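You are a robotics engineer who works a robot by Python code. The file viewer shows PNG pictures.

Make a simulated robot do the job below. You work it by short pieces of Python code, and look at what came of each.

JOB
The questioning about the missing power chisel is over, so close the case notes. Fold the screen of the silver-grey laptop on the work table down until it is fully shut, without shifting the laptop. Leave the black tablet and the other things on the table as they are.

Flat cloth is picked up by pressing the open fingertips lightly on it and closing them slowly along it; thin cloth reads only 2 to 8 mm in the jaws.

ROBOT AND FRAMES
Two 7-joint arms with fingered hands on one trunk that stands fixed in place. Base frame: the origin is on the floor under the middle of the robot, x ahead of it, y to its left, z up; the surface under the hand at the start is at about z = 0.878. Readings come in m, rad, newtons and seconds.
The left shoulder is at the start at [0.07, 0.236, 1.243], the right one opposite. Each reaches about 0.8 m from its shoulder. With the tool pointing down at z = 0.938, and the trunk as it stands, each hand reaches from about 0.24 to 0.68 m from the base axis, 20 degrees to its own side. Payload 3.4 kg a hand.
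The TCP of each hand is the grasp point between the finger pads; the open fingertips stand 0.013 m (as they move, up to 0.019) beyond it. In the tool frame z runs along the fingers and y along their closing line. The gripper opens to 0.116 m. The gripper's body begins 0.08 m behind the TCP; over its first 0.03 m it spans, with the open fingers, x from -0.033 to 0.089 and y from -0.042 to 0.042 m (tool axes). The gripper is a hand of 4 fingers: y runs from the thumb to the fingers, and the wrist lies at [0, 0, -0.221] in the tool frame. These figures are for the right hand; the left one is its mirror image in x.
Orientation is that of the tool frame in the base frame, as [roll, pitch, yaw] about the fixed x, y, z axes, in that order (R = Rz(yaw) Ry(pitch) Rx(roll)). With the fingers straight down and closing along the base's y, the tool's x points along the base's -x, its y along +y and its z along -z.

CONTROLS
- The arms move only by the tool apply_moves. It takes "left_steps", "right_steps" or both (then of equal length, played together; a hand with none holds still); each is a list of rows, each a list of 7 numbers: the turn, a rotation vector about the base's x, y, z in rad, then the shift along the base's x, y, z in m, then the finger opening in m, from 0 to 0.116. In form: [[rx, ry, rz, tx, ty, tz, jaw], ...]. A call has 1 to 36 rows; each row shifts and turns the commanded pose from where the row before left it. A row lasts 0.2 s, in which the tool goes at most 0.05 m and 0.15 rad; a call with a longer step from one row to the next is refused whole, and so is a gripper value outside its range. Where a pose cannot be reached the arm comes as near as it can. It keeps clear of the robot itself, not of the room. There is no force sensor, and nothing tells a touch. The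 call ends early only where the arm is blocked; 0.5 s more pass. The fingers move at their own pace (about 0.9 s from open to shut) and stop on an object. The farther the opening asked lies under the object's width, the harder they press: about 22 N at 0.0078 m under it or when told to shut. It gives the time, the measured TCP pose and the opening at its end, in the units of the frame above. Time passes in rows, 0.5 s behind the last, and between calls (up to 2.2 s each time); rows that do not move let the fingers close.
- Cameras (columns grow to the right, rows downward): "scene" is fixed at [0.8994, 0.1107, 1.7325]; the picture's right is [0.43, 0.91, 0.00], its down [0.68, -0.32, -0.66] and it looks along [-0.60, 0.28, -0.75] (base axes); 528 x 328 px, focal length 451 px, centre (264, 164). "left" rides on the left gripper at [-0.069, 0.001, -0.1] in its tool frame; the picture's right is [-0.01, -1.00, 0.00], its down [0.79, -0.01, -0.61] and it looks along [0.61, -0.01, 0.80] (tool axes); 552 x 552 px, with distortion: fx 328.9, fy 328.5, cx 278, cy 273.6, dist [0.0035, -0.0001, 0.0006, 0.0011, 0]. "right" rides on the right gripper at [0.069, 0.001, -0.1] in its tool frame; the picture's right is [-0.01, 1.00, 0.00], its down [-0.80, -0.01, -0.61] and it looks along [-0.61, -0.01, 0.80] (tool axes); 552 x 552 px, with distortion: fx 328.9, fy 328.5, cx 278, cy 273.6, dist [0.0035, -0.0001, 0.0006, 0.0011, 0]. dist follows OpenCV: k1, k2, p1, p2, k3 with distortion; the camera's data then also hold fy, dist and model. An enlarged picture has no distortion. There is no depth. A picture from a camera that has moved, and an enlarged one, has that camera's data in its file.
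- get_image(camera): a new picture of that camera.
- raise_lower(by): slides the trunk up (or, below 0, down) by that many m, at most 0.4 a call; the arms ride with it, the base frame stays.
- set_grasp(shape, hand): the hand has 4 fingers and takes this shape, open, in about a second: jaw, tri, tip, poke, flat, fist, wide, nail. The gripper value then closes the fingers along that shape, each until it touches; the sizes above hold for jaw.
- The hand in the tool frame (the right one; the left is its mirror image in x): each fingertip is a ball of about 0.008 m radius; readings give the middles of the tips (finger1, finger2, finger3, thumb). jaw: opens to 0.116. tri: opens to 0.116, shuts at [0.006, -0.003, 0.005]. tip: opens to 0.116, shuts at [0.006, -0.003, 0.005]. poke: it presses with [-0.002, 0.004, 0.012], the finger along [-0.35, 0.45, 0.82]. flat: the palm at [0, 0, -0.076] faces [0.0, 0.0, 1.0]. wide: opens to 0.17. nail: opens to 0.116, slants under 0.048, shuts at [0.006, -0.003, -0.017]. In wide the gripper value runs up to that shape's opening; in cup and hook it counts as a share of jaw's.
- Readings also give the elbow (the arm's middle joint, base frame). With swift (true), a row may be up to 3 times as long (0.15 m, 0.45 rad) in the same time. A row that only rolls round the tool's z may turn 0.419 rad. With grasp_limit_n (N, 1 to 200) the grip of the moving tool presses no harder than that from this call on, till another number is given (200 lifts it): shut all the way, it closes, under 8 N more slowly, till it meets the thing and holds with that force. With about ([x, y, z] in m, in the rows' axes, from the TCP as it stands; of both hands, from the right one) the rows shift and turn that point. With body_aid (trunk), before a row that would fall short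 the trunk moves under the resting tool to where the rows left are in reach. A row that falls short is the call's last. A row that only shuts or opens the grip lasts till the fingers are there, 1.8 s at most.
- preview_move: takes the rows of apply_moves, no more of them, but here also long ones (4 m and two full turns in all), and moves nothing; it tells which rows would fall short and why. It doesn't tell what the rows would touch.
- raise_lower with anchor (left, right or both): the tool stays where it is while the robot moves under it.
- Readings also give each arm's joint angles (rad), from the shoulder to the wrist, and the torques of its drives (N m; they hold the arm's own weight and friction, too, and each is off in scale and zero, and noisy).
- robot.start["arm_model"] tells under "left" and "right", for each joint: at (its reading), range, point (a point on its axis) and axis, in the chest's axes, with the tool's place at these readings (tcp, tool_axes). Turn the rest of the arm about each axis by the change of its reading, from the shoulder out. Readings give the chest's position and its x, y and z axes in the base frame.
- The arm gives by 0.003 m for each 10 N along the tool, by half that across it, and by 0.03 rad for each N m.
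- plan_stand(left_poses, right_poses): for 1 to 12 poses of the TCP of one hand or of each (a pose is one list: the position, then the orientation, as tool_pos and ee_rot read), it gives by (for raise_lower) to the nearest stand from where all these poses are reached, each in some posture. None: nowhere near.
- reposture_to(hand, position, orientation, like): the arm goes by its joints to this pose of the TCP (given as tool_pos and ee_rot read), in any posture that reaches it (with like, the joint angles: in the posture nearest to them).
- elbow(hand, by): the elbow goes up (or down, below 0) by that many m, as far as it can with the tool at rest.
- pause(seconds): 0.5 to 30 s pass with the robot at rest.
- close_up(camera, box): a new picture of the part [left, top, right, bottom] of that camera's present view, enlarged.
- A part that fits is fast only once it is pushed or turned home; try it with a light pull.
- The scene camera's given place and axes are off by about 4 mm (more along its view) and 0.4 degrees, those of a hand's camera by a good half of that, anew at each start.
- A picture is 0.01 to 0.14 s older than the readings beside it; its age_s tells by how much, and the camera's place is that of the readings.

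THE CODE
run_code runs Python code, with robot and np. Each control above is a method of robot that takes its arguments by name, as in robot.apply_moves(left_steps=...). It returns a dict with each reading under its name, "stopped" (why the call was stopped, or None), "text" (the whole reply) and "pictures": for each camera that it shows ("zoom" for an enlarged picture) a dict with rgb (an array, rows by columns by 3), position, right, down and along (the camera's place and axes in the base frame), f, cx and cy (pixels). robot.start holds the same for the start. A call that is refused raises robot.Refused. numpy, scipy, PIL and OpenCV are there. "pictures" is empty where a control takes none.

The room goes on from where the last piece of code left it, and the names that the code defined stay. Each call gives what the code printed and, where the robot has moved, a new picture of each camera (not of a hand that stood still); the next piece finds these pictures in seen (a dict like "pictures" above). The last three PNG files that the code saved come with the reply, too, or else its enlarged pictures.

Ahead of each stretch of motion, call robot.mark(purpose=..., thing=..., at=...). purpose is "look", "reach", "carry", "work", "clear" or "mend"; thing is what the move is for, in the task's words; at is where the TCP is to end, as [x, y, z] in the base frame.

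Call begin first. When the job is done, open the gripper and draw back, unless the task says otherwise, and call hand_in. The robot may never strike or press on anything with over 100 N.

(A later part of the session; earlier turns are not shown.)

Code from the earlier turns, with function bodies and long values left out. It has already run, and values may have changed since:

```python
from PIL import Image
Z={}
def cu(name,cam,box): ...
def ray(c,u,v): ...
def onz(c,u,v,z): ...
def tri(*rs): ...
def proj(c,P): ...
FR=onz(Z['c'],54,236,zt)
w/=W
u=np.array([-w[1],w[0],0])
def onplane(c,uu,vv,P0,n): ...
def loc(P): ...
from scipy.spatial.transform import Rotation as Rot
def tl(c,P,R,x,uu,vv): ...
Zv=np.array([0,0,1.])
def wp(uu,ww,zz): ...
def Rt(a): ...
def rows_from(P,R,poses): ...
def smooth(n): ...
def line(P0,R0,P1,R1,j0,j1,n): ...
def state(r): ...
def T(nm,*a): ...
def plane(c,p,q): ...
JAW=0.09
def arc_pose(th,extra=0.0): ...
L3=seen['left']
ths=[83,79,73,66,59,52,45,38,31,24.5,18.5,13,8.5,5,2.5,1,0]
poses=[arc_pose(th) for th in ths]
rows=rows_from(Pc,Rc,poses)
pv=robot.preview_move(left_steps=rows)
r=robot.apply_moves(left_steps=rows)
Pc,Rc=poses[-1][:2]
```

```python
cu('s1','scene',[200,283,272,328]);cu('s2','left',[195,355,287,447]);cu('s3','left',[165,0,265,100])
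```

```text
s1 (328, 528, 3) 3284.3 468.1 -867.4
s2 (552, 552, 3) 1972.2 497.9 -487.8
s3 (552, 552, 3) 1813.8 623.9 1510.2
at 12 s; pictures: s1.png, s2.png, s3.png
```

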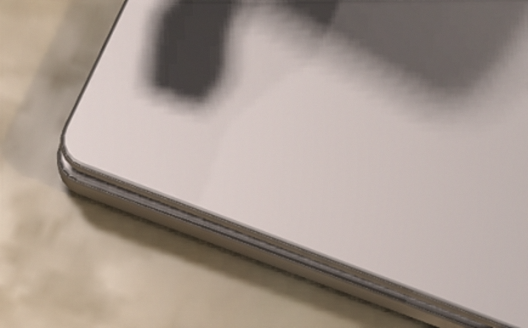

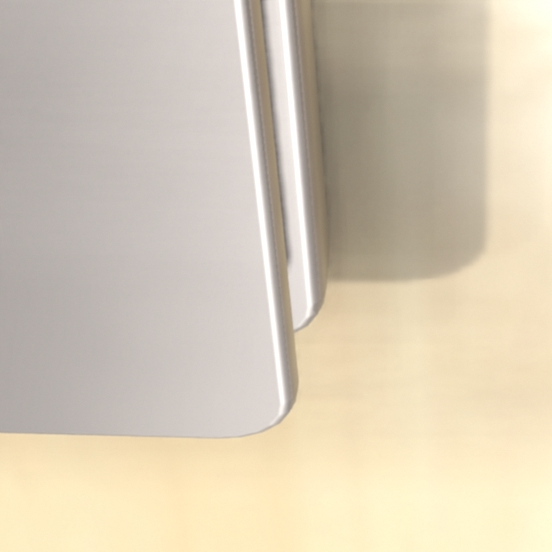

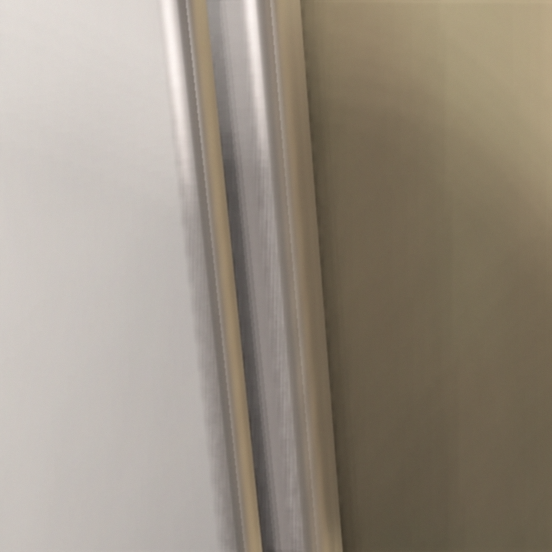

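```python
c=Z['s2'];print(loc(c['position']))
for w0 in (0.0,0.004,0.008):
    print(w0,'lid top',loc(onplane(c,230,437,wp(0,w0,0),w)),'base top',loc(onplane(c,293,332,wp(0,w0+0.002,0),w)))
c=Z['s3']
for p in [(200,276),(222,276),(236,276),(272,276),(285,276),(318,276)]:
    print(p,loc(onplane(c,*p,wp(-0.001,0,0),u)),loc(onz(c,*p,0.892)))
c=Z['s1']
for p in [(100,171),(100,181),(100,187),(100,193),(100,208),(450,297),(450,307),(450,314),(450,327)]:
    print(p,loc(onplane(c,*p,FR,w)))
```

```text
[-0.0204  0.2145  1.011 ]
0.0 lid top [0.0071 0.     0.9001] base top [0.001  0.002  0.8888]
0.004 lid top [0.0066 0.004  0.9022] base top [0.0006 0.006  0.8911]
0.008 lid top [0.0061 0.008  0.9043] base top [0.0002 0.01   0.8934]
(200, 276) [-0.001   0.2086  0.9114] [0.0028 0.2075 0.892 ]
(222, 276) [-0.001   0.2083  0.9059] [0.0016 0.2075 0.892 ]
(236, 276) [-0.001   0.2081  0.9022] [0.0008 0.2075 0.892 ]
(272, 276) [-0.001   0.2074  0.8911] [-0.0011  0.2075  0.892 ]
(285, 276) [-0.001   0.2072  0.8865] [-0.0019  0.2075  0.892 ]
(318, 276) [-0.001   0.2064  0.8732] [-0.0036  0.2075  0.892 ]
(100, 171) [0.0153 0.3002 0.9043]
(100, 181) [0.0147 0.3002 0.8976]
(100, 187) [0.0143 0.3002 0.8935]
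(100, 193) [0.0139 0.3002 0.8894]
(100, 208) [0.0129 0.3002 0.879 ]
(450, 297) [0.1136 0.3002 0.906 ]
(450, 307) [0.1136 0.3002 0.8995]
(450, 314) [0.1136 0.3002 0.8949]
(450, 327) [0.1135 0.3002 0.8862]
at 12 s; pictures: none, as the robot has not moved
```

```python
Pn=Pc+np.array([0,0,-0.003])
robot.mark(purpose='work',thing='screen of the silver-grey laptop',at=[float(x) for x in Pn])
r=robot.apply_moves(left_steps=[[0,0,0,0,0,-0.0018,JAW],[0,0,0,0,0,-0.0012,JAW]])
Pc=Pn
Pm,Rm=state(r);print('cmd',loc(Pc))
cu('t1','scene',[200,283,272,328]);cu('t2','left',[195,355,287,447]);cu('t3','left',[165,0,265,100])
```

```text
stopped None t 12.5 TCP loc [-0.02    0.1449  0.9092] gap 0.0893 tilt 0.033956518252987414 side -4.5998490616034014e-05 yaw -0.07761447849258328
  tip [-0.019, 0.0532, 0.0045] [0.0332 0.1638 0.9047]
  tip [0.0195, 0.0532, 0.004] [0.0332 0.1253 0.9052]
  tip [0.0185, -0.0518, 0.0041] [-0.0718  0.1265  0.9051]
  tip [-0.0195, -0.0524, 0.0049] [-0.0724  0.1645  0.9043]
  q [-0.895, 2.365, 0.358, 2.091, -1.431, 0.764, -1.403] tau [6.43, 5.48, 5.61, -2.77, -0.22, -0.18, -0.02] elbow [0.2447, 0.4207, 1.346] chest [0.004, 0.001, 1.2434]
cmd [-0.0181  0.145   0.907 ]
t1 (328, 528, 3) 3284.3 468.1 -867.4
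t2 (552, 552, 3) 1972.2 497.9 -487.8
t3 (552, 552, 3) 1813.8 623.9 1510.2
at 12 s; pictures: scene, t1.png, t2.png, t3.png
```

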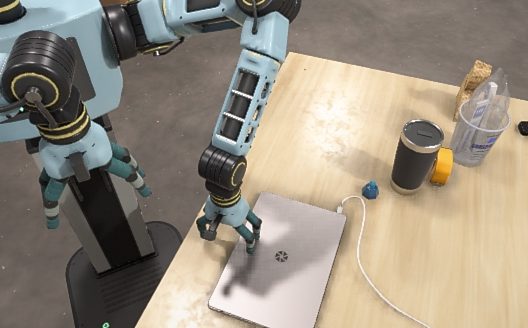

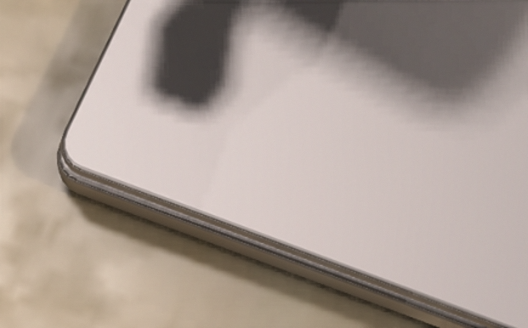

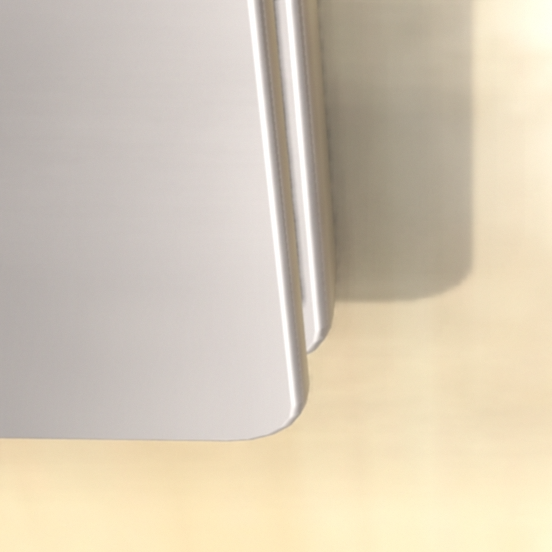

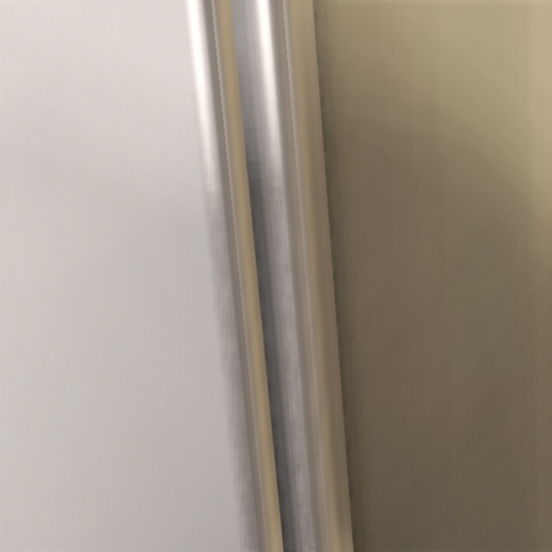

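```python
Pn=Pc+np.array([0,0,-0.004])
robot.mark(purpose='work',thing='screen of the silver-grey laptop',at=[float(x) for x in Pn])
r=robot.apply_moves(left_steps=[[0,0,0,0,0,-0.002,JAW],[0,0,0,0,0,-0.002,JAW],[0,0,0,0,0,0,JAW]])
Pc=Pn
Pm,Rm=state(r);print('cmd',loc(Pc))
cu('v1','scene',[200,283,272,328]);cu('v2','left',[195,355,287,447]);cu('v3','left',[165,0,265,100])
```

```text
stopped None t 13.4 TCP loc [-0.0212  0.145   0.9061] gap 0.0894 tilt 0.4923999482473015 side 0.05662670541515145 yaw -0.07810394350464973
  tip [-0.0193, 0.0532, 0.0038] [0.0321 0.1642 0.9028]
  tip [0.0191, 0.0528, 0.0048] [0.0316 0.1258 0.9017]
  tip [0.0185, -0.0518, 0.0041] [-0.073   0.1266  0.9015]
  tip [-0.0195, -0.0524, 0.0049] [-0.0735  0.1646  0.9008]
  q [-0.902, 2.372, 0.354, 2.093, -1.449, 0.754, -1.386] tau [5.71, 4.58, 3.96, -2.24, -0.1, -0.01, -0.04] elbow [0.2456, 0.4184, 1.3455] chest [0.002, 0.0014, 1.2438]
cmd [-0.0181  0.145   0.903 ]
v1 (328, 528, 3) 3284.3 468.1 -867.4
v2 (552, 552, 3) 1972.2 497.9 -487.8
v3 (552, 552, 3) 1813.8 623.9 1510.2
at 13 s; pictures: scene, v1.png, v2.png, v3.png
```

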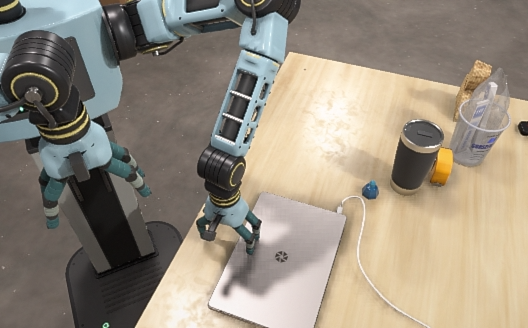

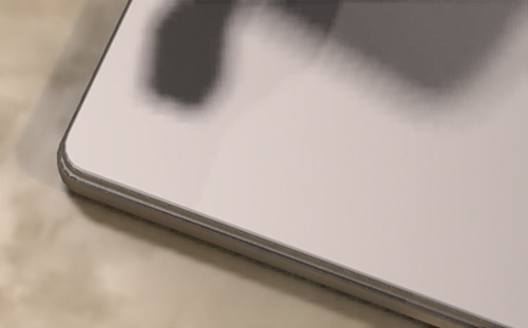

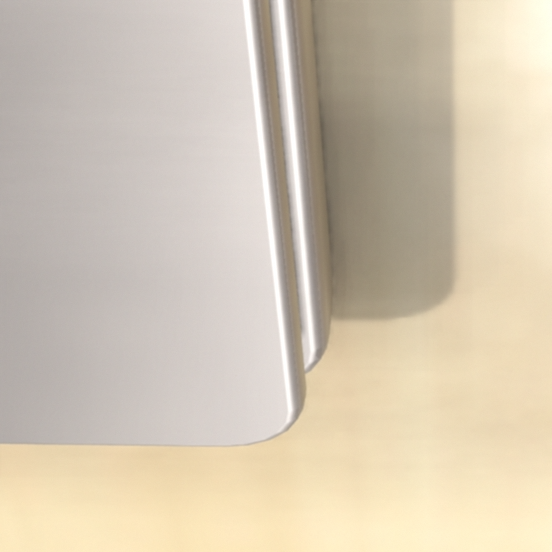

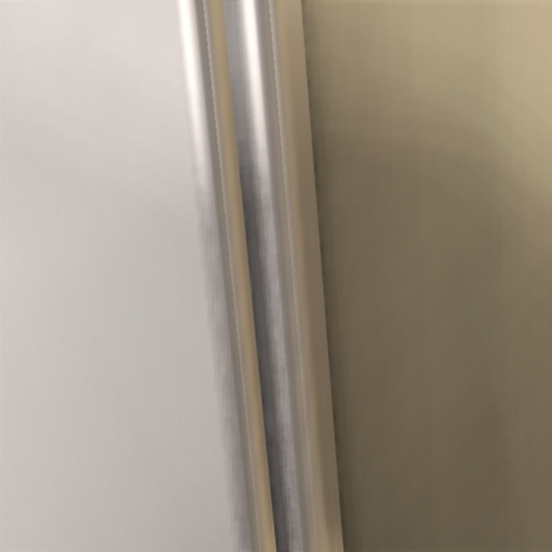

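```python
cu('f4','scene',[240,175,360,250]);cu('c4','scene',[195,253,315,328])
import cv2
def edge_pts(c,xs,y0,y1,sgn):
    im=c['rgb'].astype(float);g=im[...,0]-im[...,2]   # wood is yellow, laptop is grey
    g=cv2.GaussianBlur(g,(0,0),1.0);out=[]
    for x in xs:
        yc=int(y0+(y1-y0)*(x-xs[0])/(xs[-1]-xs[0]));col=g[yc-14:yc+15,x-1:x+2].mean(1);d=-sgn*np.gradient(col)
        k=np.argmax(d[2:-2])+2;ww=np.clip(d[k-2:k+3],0,None)
        out.append((x,yc-14+(np.arange(k-2,k+3)*ww).sum()/ww.sum()))
    return np.array(out)
xs=np.arange(125,411,15)
b=edge_pts(Z['f'],xs,85,166,1);pb=np.polyfit(b[:,0],b[:,1],1)
def heights(c):
    l=edge_pts(c,xs,75,158,1);pl=np.polyfit(l[:,0],l[:,1],1)
    A=onz(c,125,np.polyval(pb,125),0.891);B=onz(c,410,np.polyval(pb,410),0.891)
    d=(B-A)/np.linalg.norm(B-A);n=np.cross(d,Zv)
    return [loc(onplane(c,x,np.polyval(pl,x),A,n)) for x in (125,410)],np.std(l[:,1]-np.polyval(pl,l[:,0]))
print('before',heights(Z['f3']));print('now',heights(Z['f4']))
am=robot.start['arm_model']['left']
def jac(q):
    R=np.eye(3);t=np.zeros(3);ax=[];pt=[]
    for i in range(7):
        a=R@np.array(am['axis'][i]);p=R@np.array(am['point'][i])+t;ax.append(a);pt.append(p)
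        Ri=Rot.from_rotvec(a*(q[i]-am['at'][i])).as_matrix();R=Ri@R;t=Ri@(t-p)+p
    tcp=R@np.array(am['tcp'])+t
    return np.array([np.cross(a,tcp+0.053*u-p) for a,p in zip(ax,pt)]),tcp
J,tcp=jac(r['left_joint angles']);print(tcp,J[:,2])
t0=np.array([6.86,4.21,5.78,-2.73,-0.03,0.01,-0.07]);t1=np.array([6.43,5.48,5.61,-2.77,-0.22,-0.18,-0.02]);t2=np.array(r['left_joint torques'])
for a in (t1-t0,t2-t1): print(np.linalg.lstsq(J,a,rcond=None)[0],(J[:,2]@a)/(J[:,2]@J[:,2]))
```

```text
f4 (328, 528, 3) 1970.6 106.6 -48.1
c4 (328, 528, 3) 1970.6 303.4 -389.2
before ([array([ 0.0171, -0.0001,  0.902 ]), array([ 0.1737, -0.0007,  0.8982])], np.float64(0.13895253843149777))
now ([array([ 0.0171, -0.0001,  0.8979]), array([ 0.1737, -0.0007,  0.8976])], np.float64(0.15352966667782106))
[ 0.3886  0.2625 -0.3341] [ 0.359   0.0402  0.2128 -0.0887 -0.0377  0.0102 -0.    ]
[ 1.0601 -0.592  -2.1043] -0.7057038637649673
[-2.0625  1.9924 -0.8044] -3.7563344238852734
at 13 s; pictures: f4.png, c4.png
```

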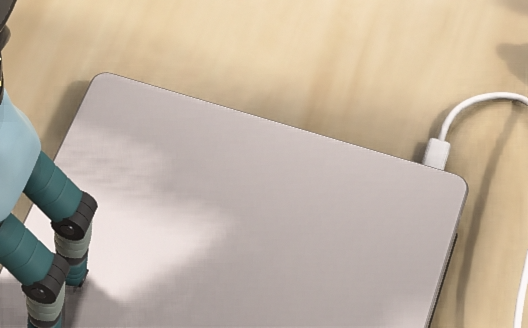

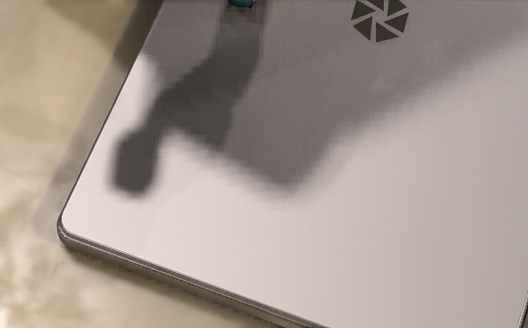

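```python
offs=[(0,0,0.008,0.09),(0,0,0.028,0.09),(-0.006,-0.005,0.06,0.10),(-0.016,-0.014,0.097,0.11),(-0.028,-0.025,0.131,0.116),(-0.038,-0.034,0.155,0.116),(-0.042,-0.038,0.165,0.116)]
poses=[(Pc+u*a+w*b_+Zv*c_,Rc,j) for a,b_,c_,j in offs]
rows=rows_from(Pc,Rc,poses)
pv=robot.preview_move(left_steps=rows);print(pv['text'])
assert 'every row is in reach' in pv['text']
robot.mark(purpose='clear',thing='silver-grey laptop',at=[float(x) for x in poses[-1][0]])
r=robot.apply_moves(left_steps=rows)
Pc=poses[-1][0];Pm,Rm=state(r)
cu('f5','scene',[240,175,360,250]);cu('c5','scene',[195,253,315,328]);cu('w1','scene',[200,283,272,328])
print('after release',heights(Z['f5']))
rr=robot.get_image(camera='right')['pictures']['right']
Image.fromarray(np.hstack([robot.start['pictures']['right']['rgb'],rr['rgb']])).save('rcmp.png')
```

```text
every row is in reach
left fingertips at the last pose, as now bent (base frame): [[0.387, 0.286, 1.065], [0.36, 0.313, 1.064], [0.284, 0.239, 1.065], [0.311, 0.212, 1.064]]
stopped None t 15.6 TCP loc [-0.0625  0.1069  1.0708] gap 0.1155 tilt -0.03403413270846867 side -0.0572497183678478 yaw -0.0776484350343656
  tip [-0.019, 0.0656, 0.0043] [0.0031 0.1258 1.0664]
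  tip [0.0181, 0.0665, 0.0048] [0.0039 0.0887 1.066 ]
  tip [0.0192, -0.0654, 0.004] [-0.128   0.0878  1.0669]
  tip [-0.0184, -0.066, 0.0044] [-0.1285  0.1254  1.0664]
  q [-0.202, 2.117, 0.29, 2.381, -1.152, 1.229, -1.492] tau [3.71, 9.03, 6.48, -3.67, -0.04, -0.1, 0.0] elbow [0.1265, 0.462, 1.3837] chest [0.0032, 0.0013, 1.2428]
f5 (328, 528, 3) 1970.6 106.6 -48.1
c5 (328, 528, 3) 1970.6 303.4 -389.2
w1 (328, 528, 3) 3284.3 468.1 -867.4
after release ([array([ 0.0171, -0.0001,  0.8979]), array([ 0.1737, -0.0007,  0.8976])], np.float64(0.13295823088658917))
at 16 s; pictures: scene, left, c5.png, w1.png, rcmp.png
```

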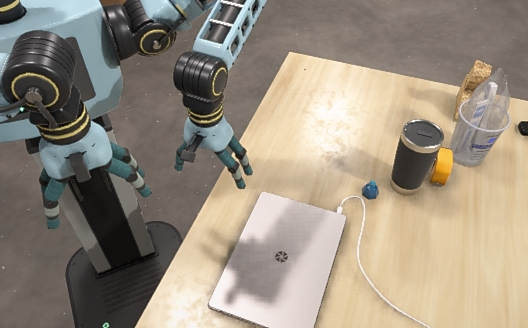

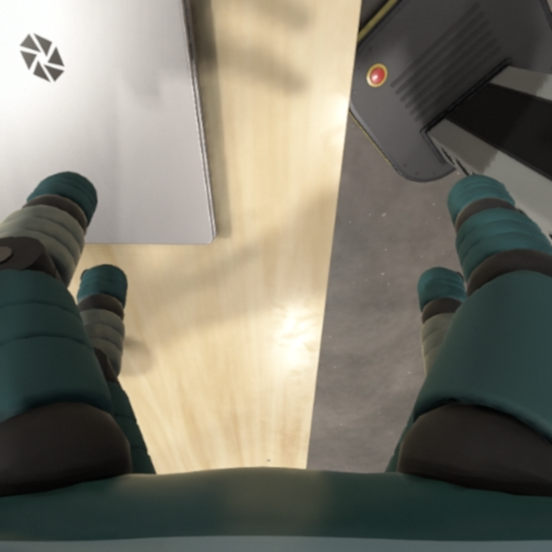

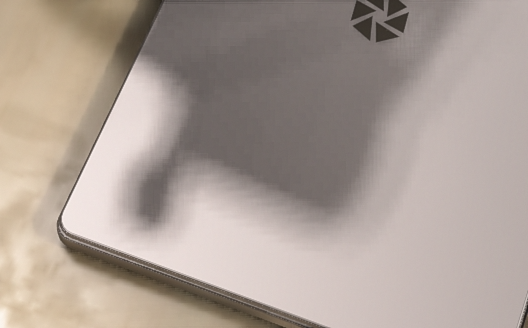

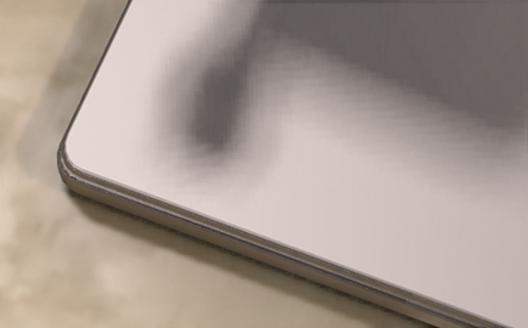

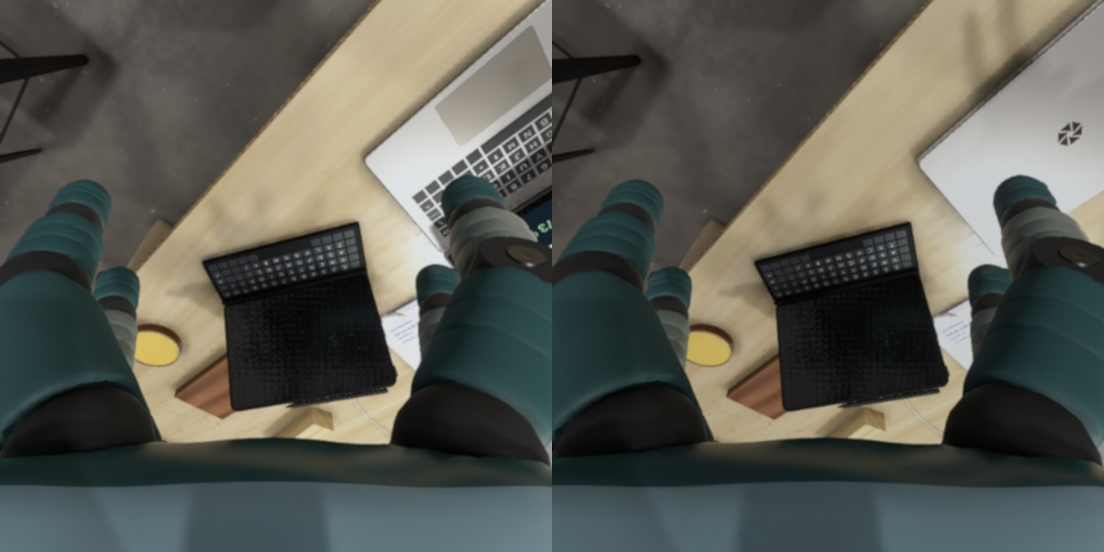

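Request:
hand_in()

```text
Handed in.
```

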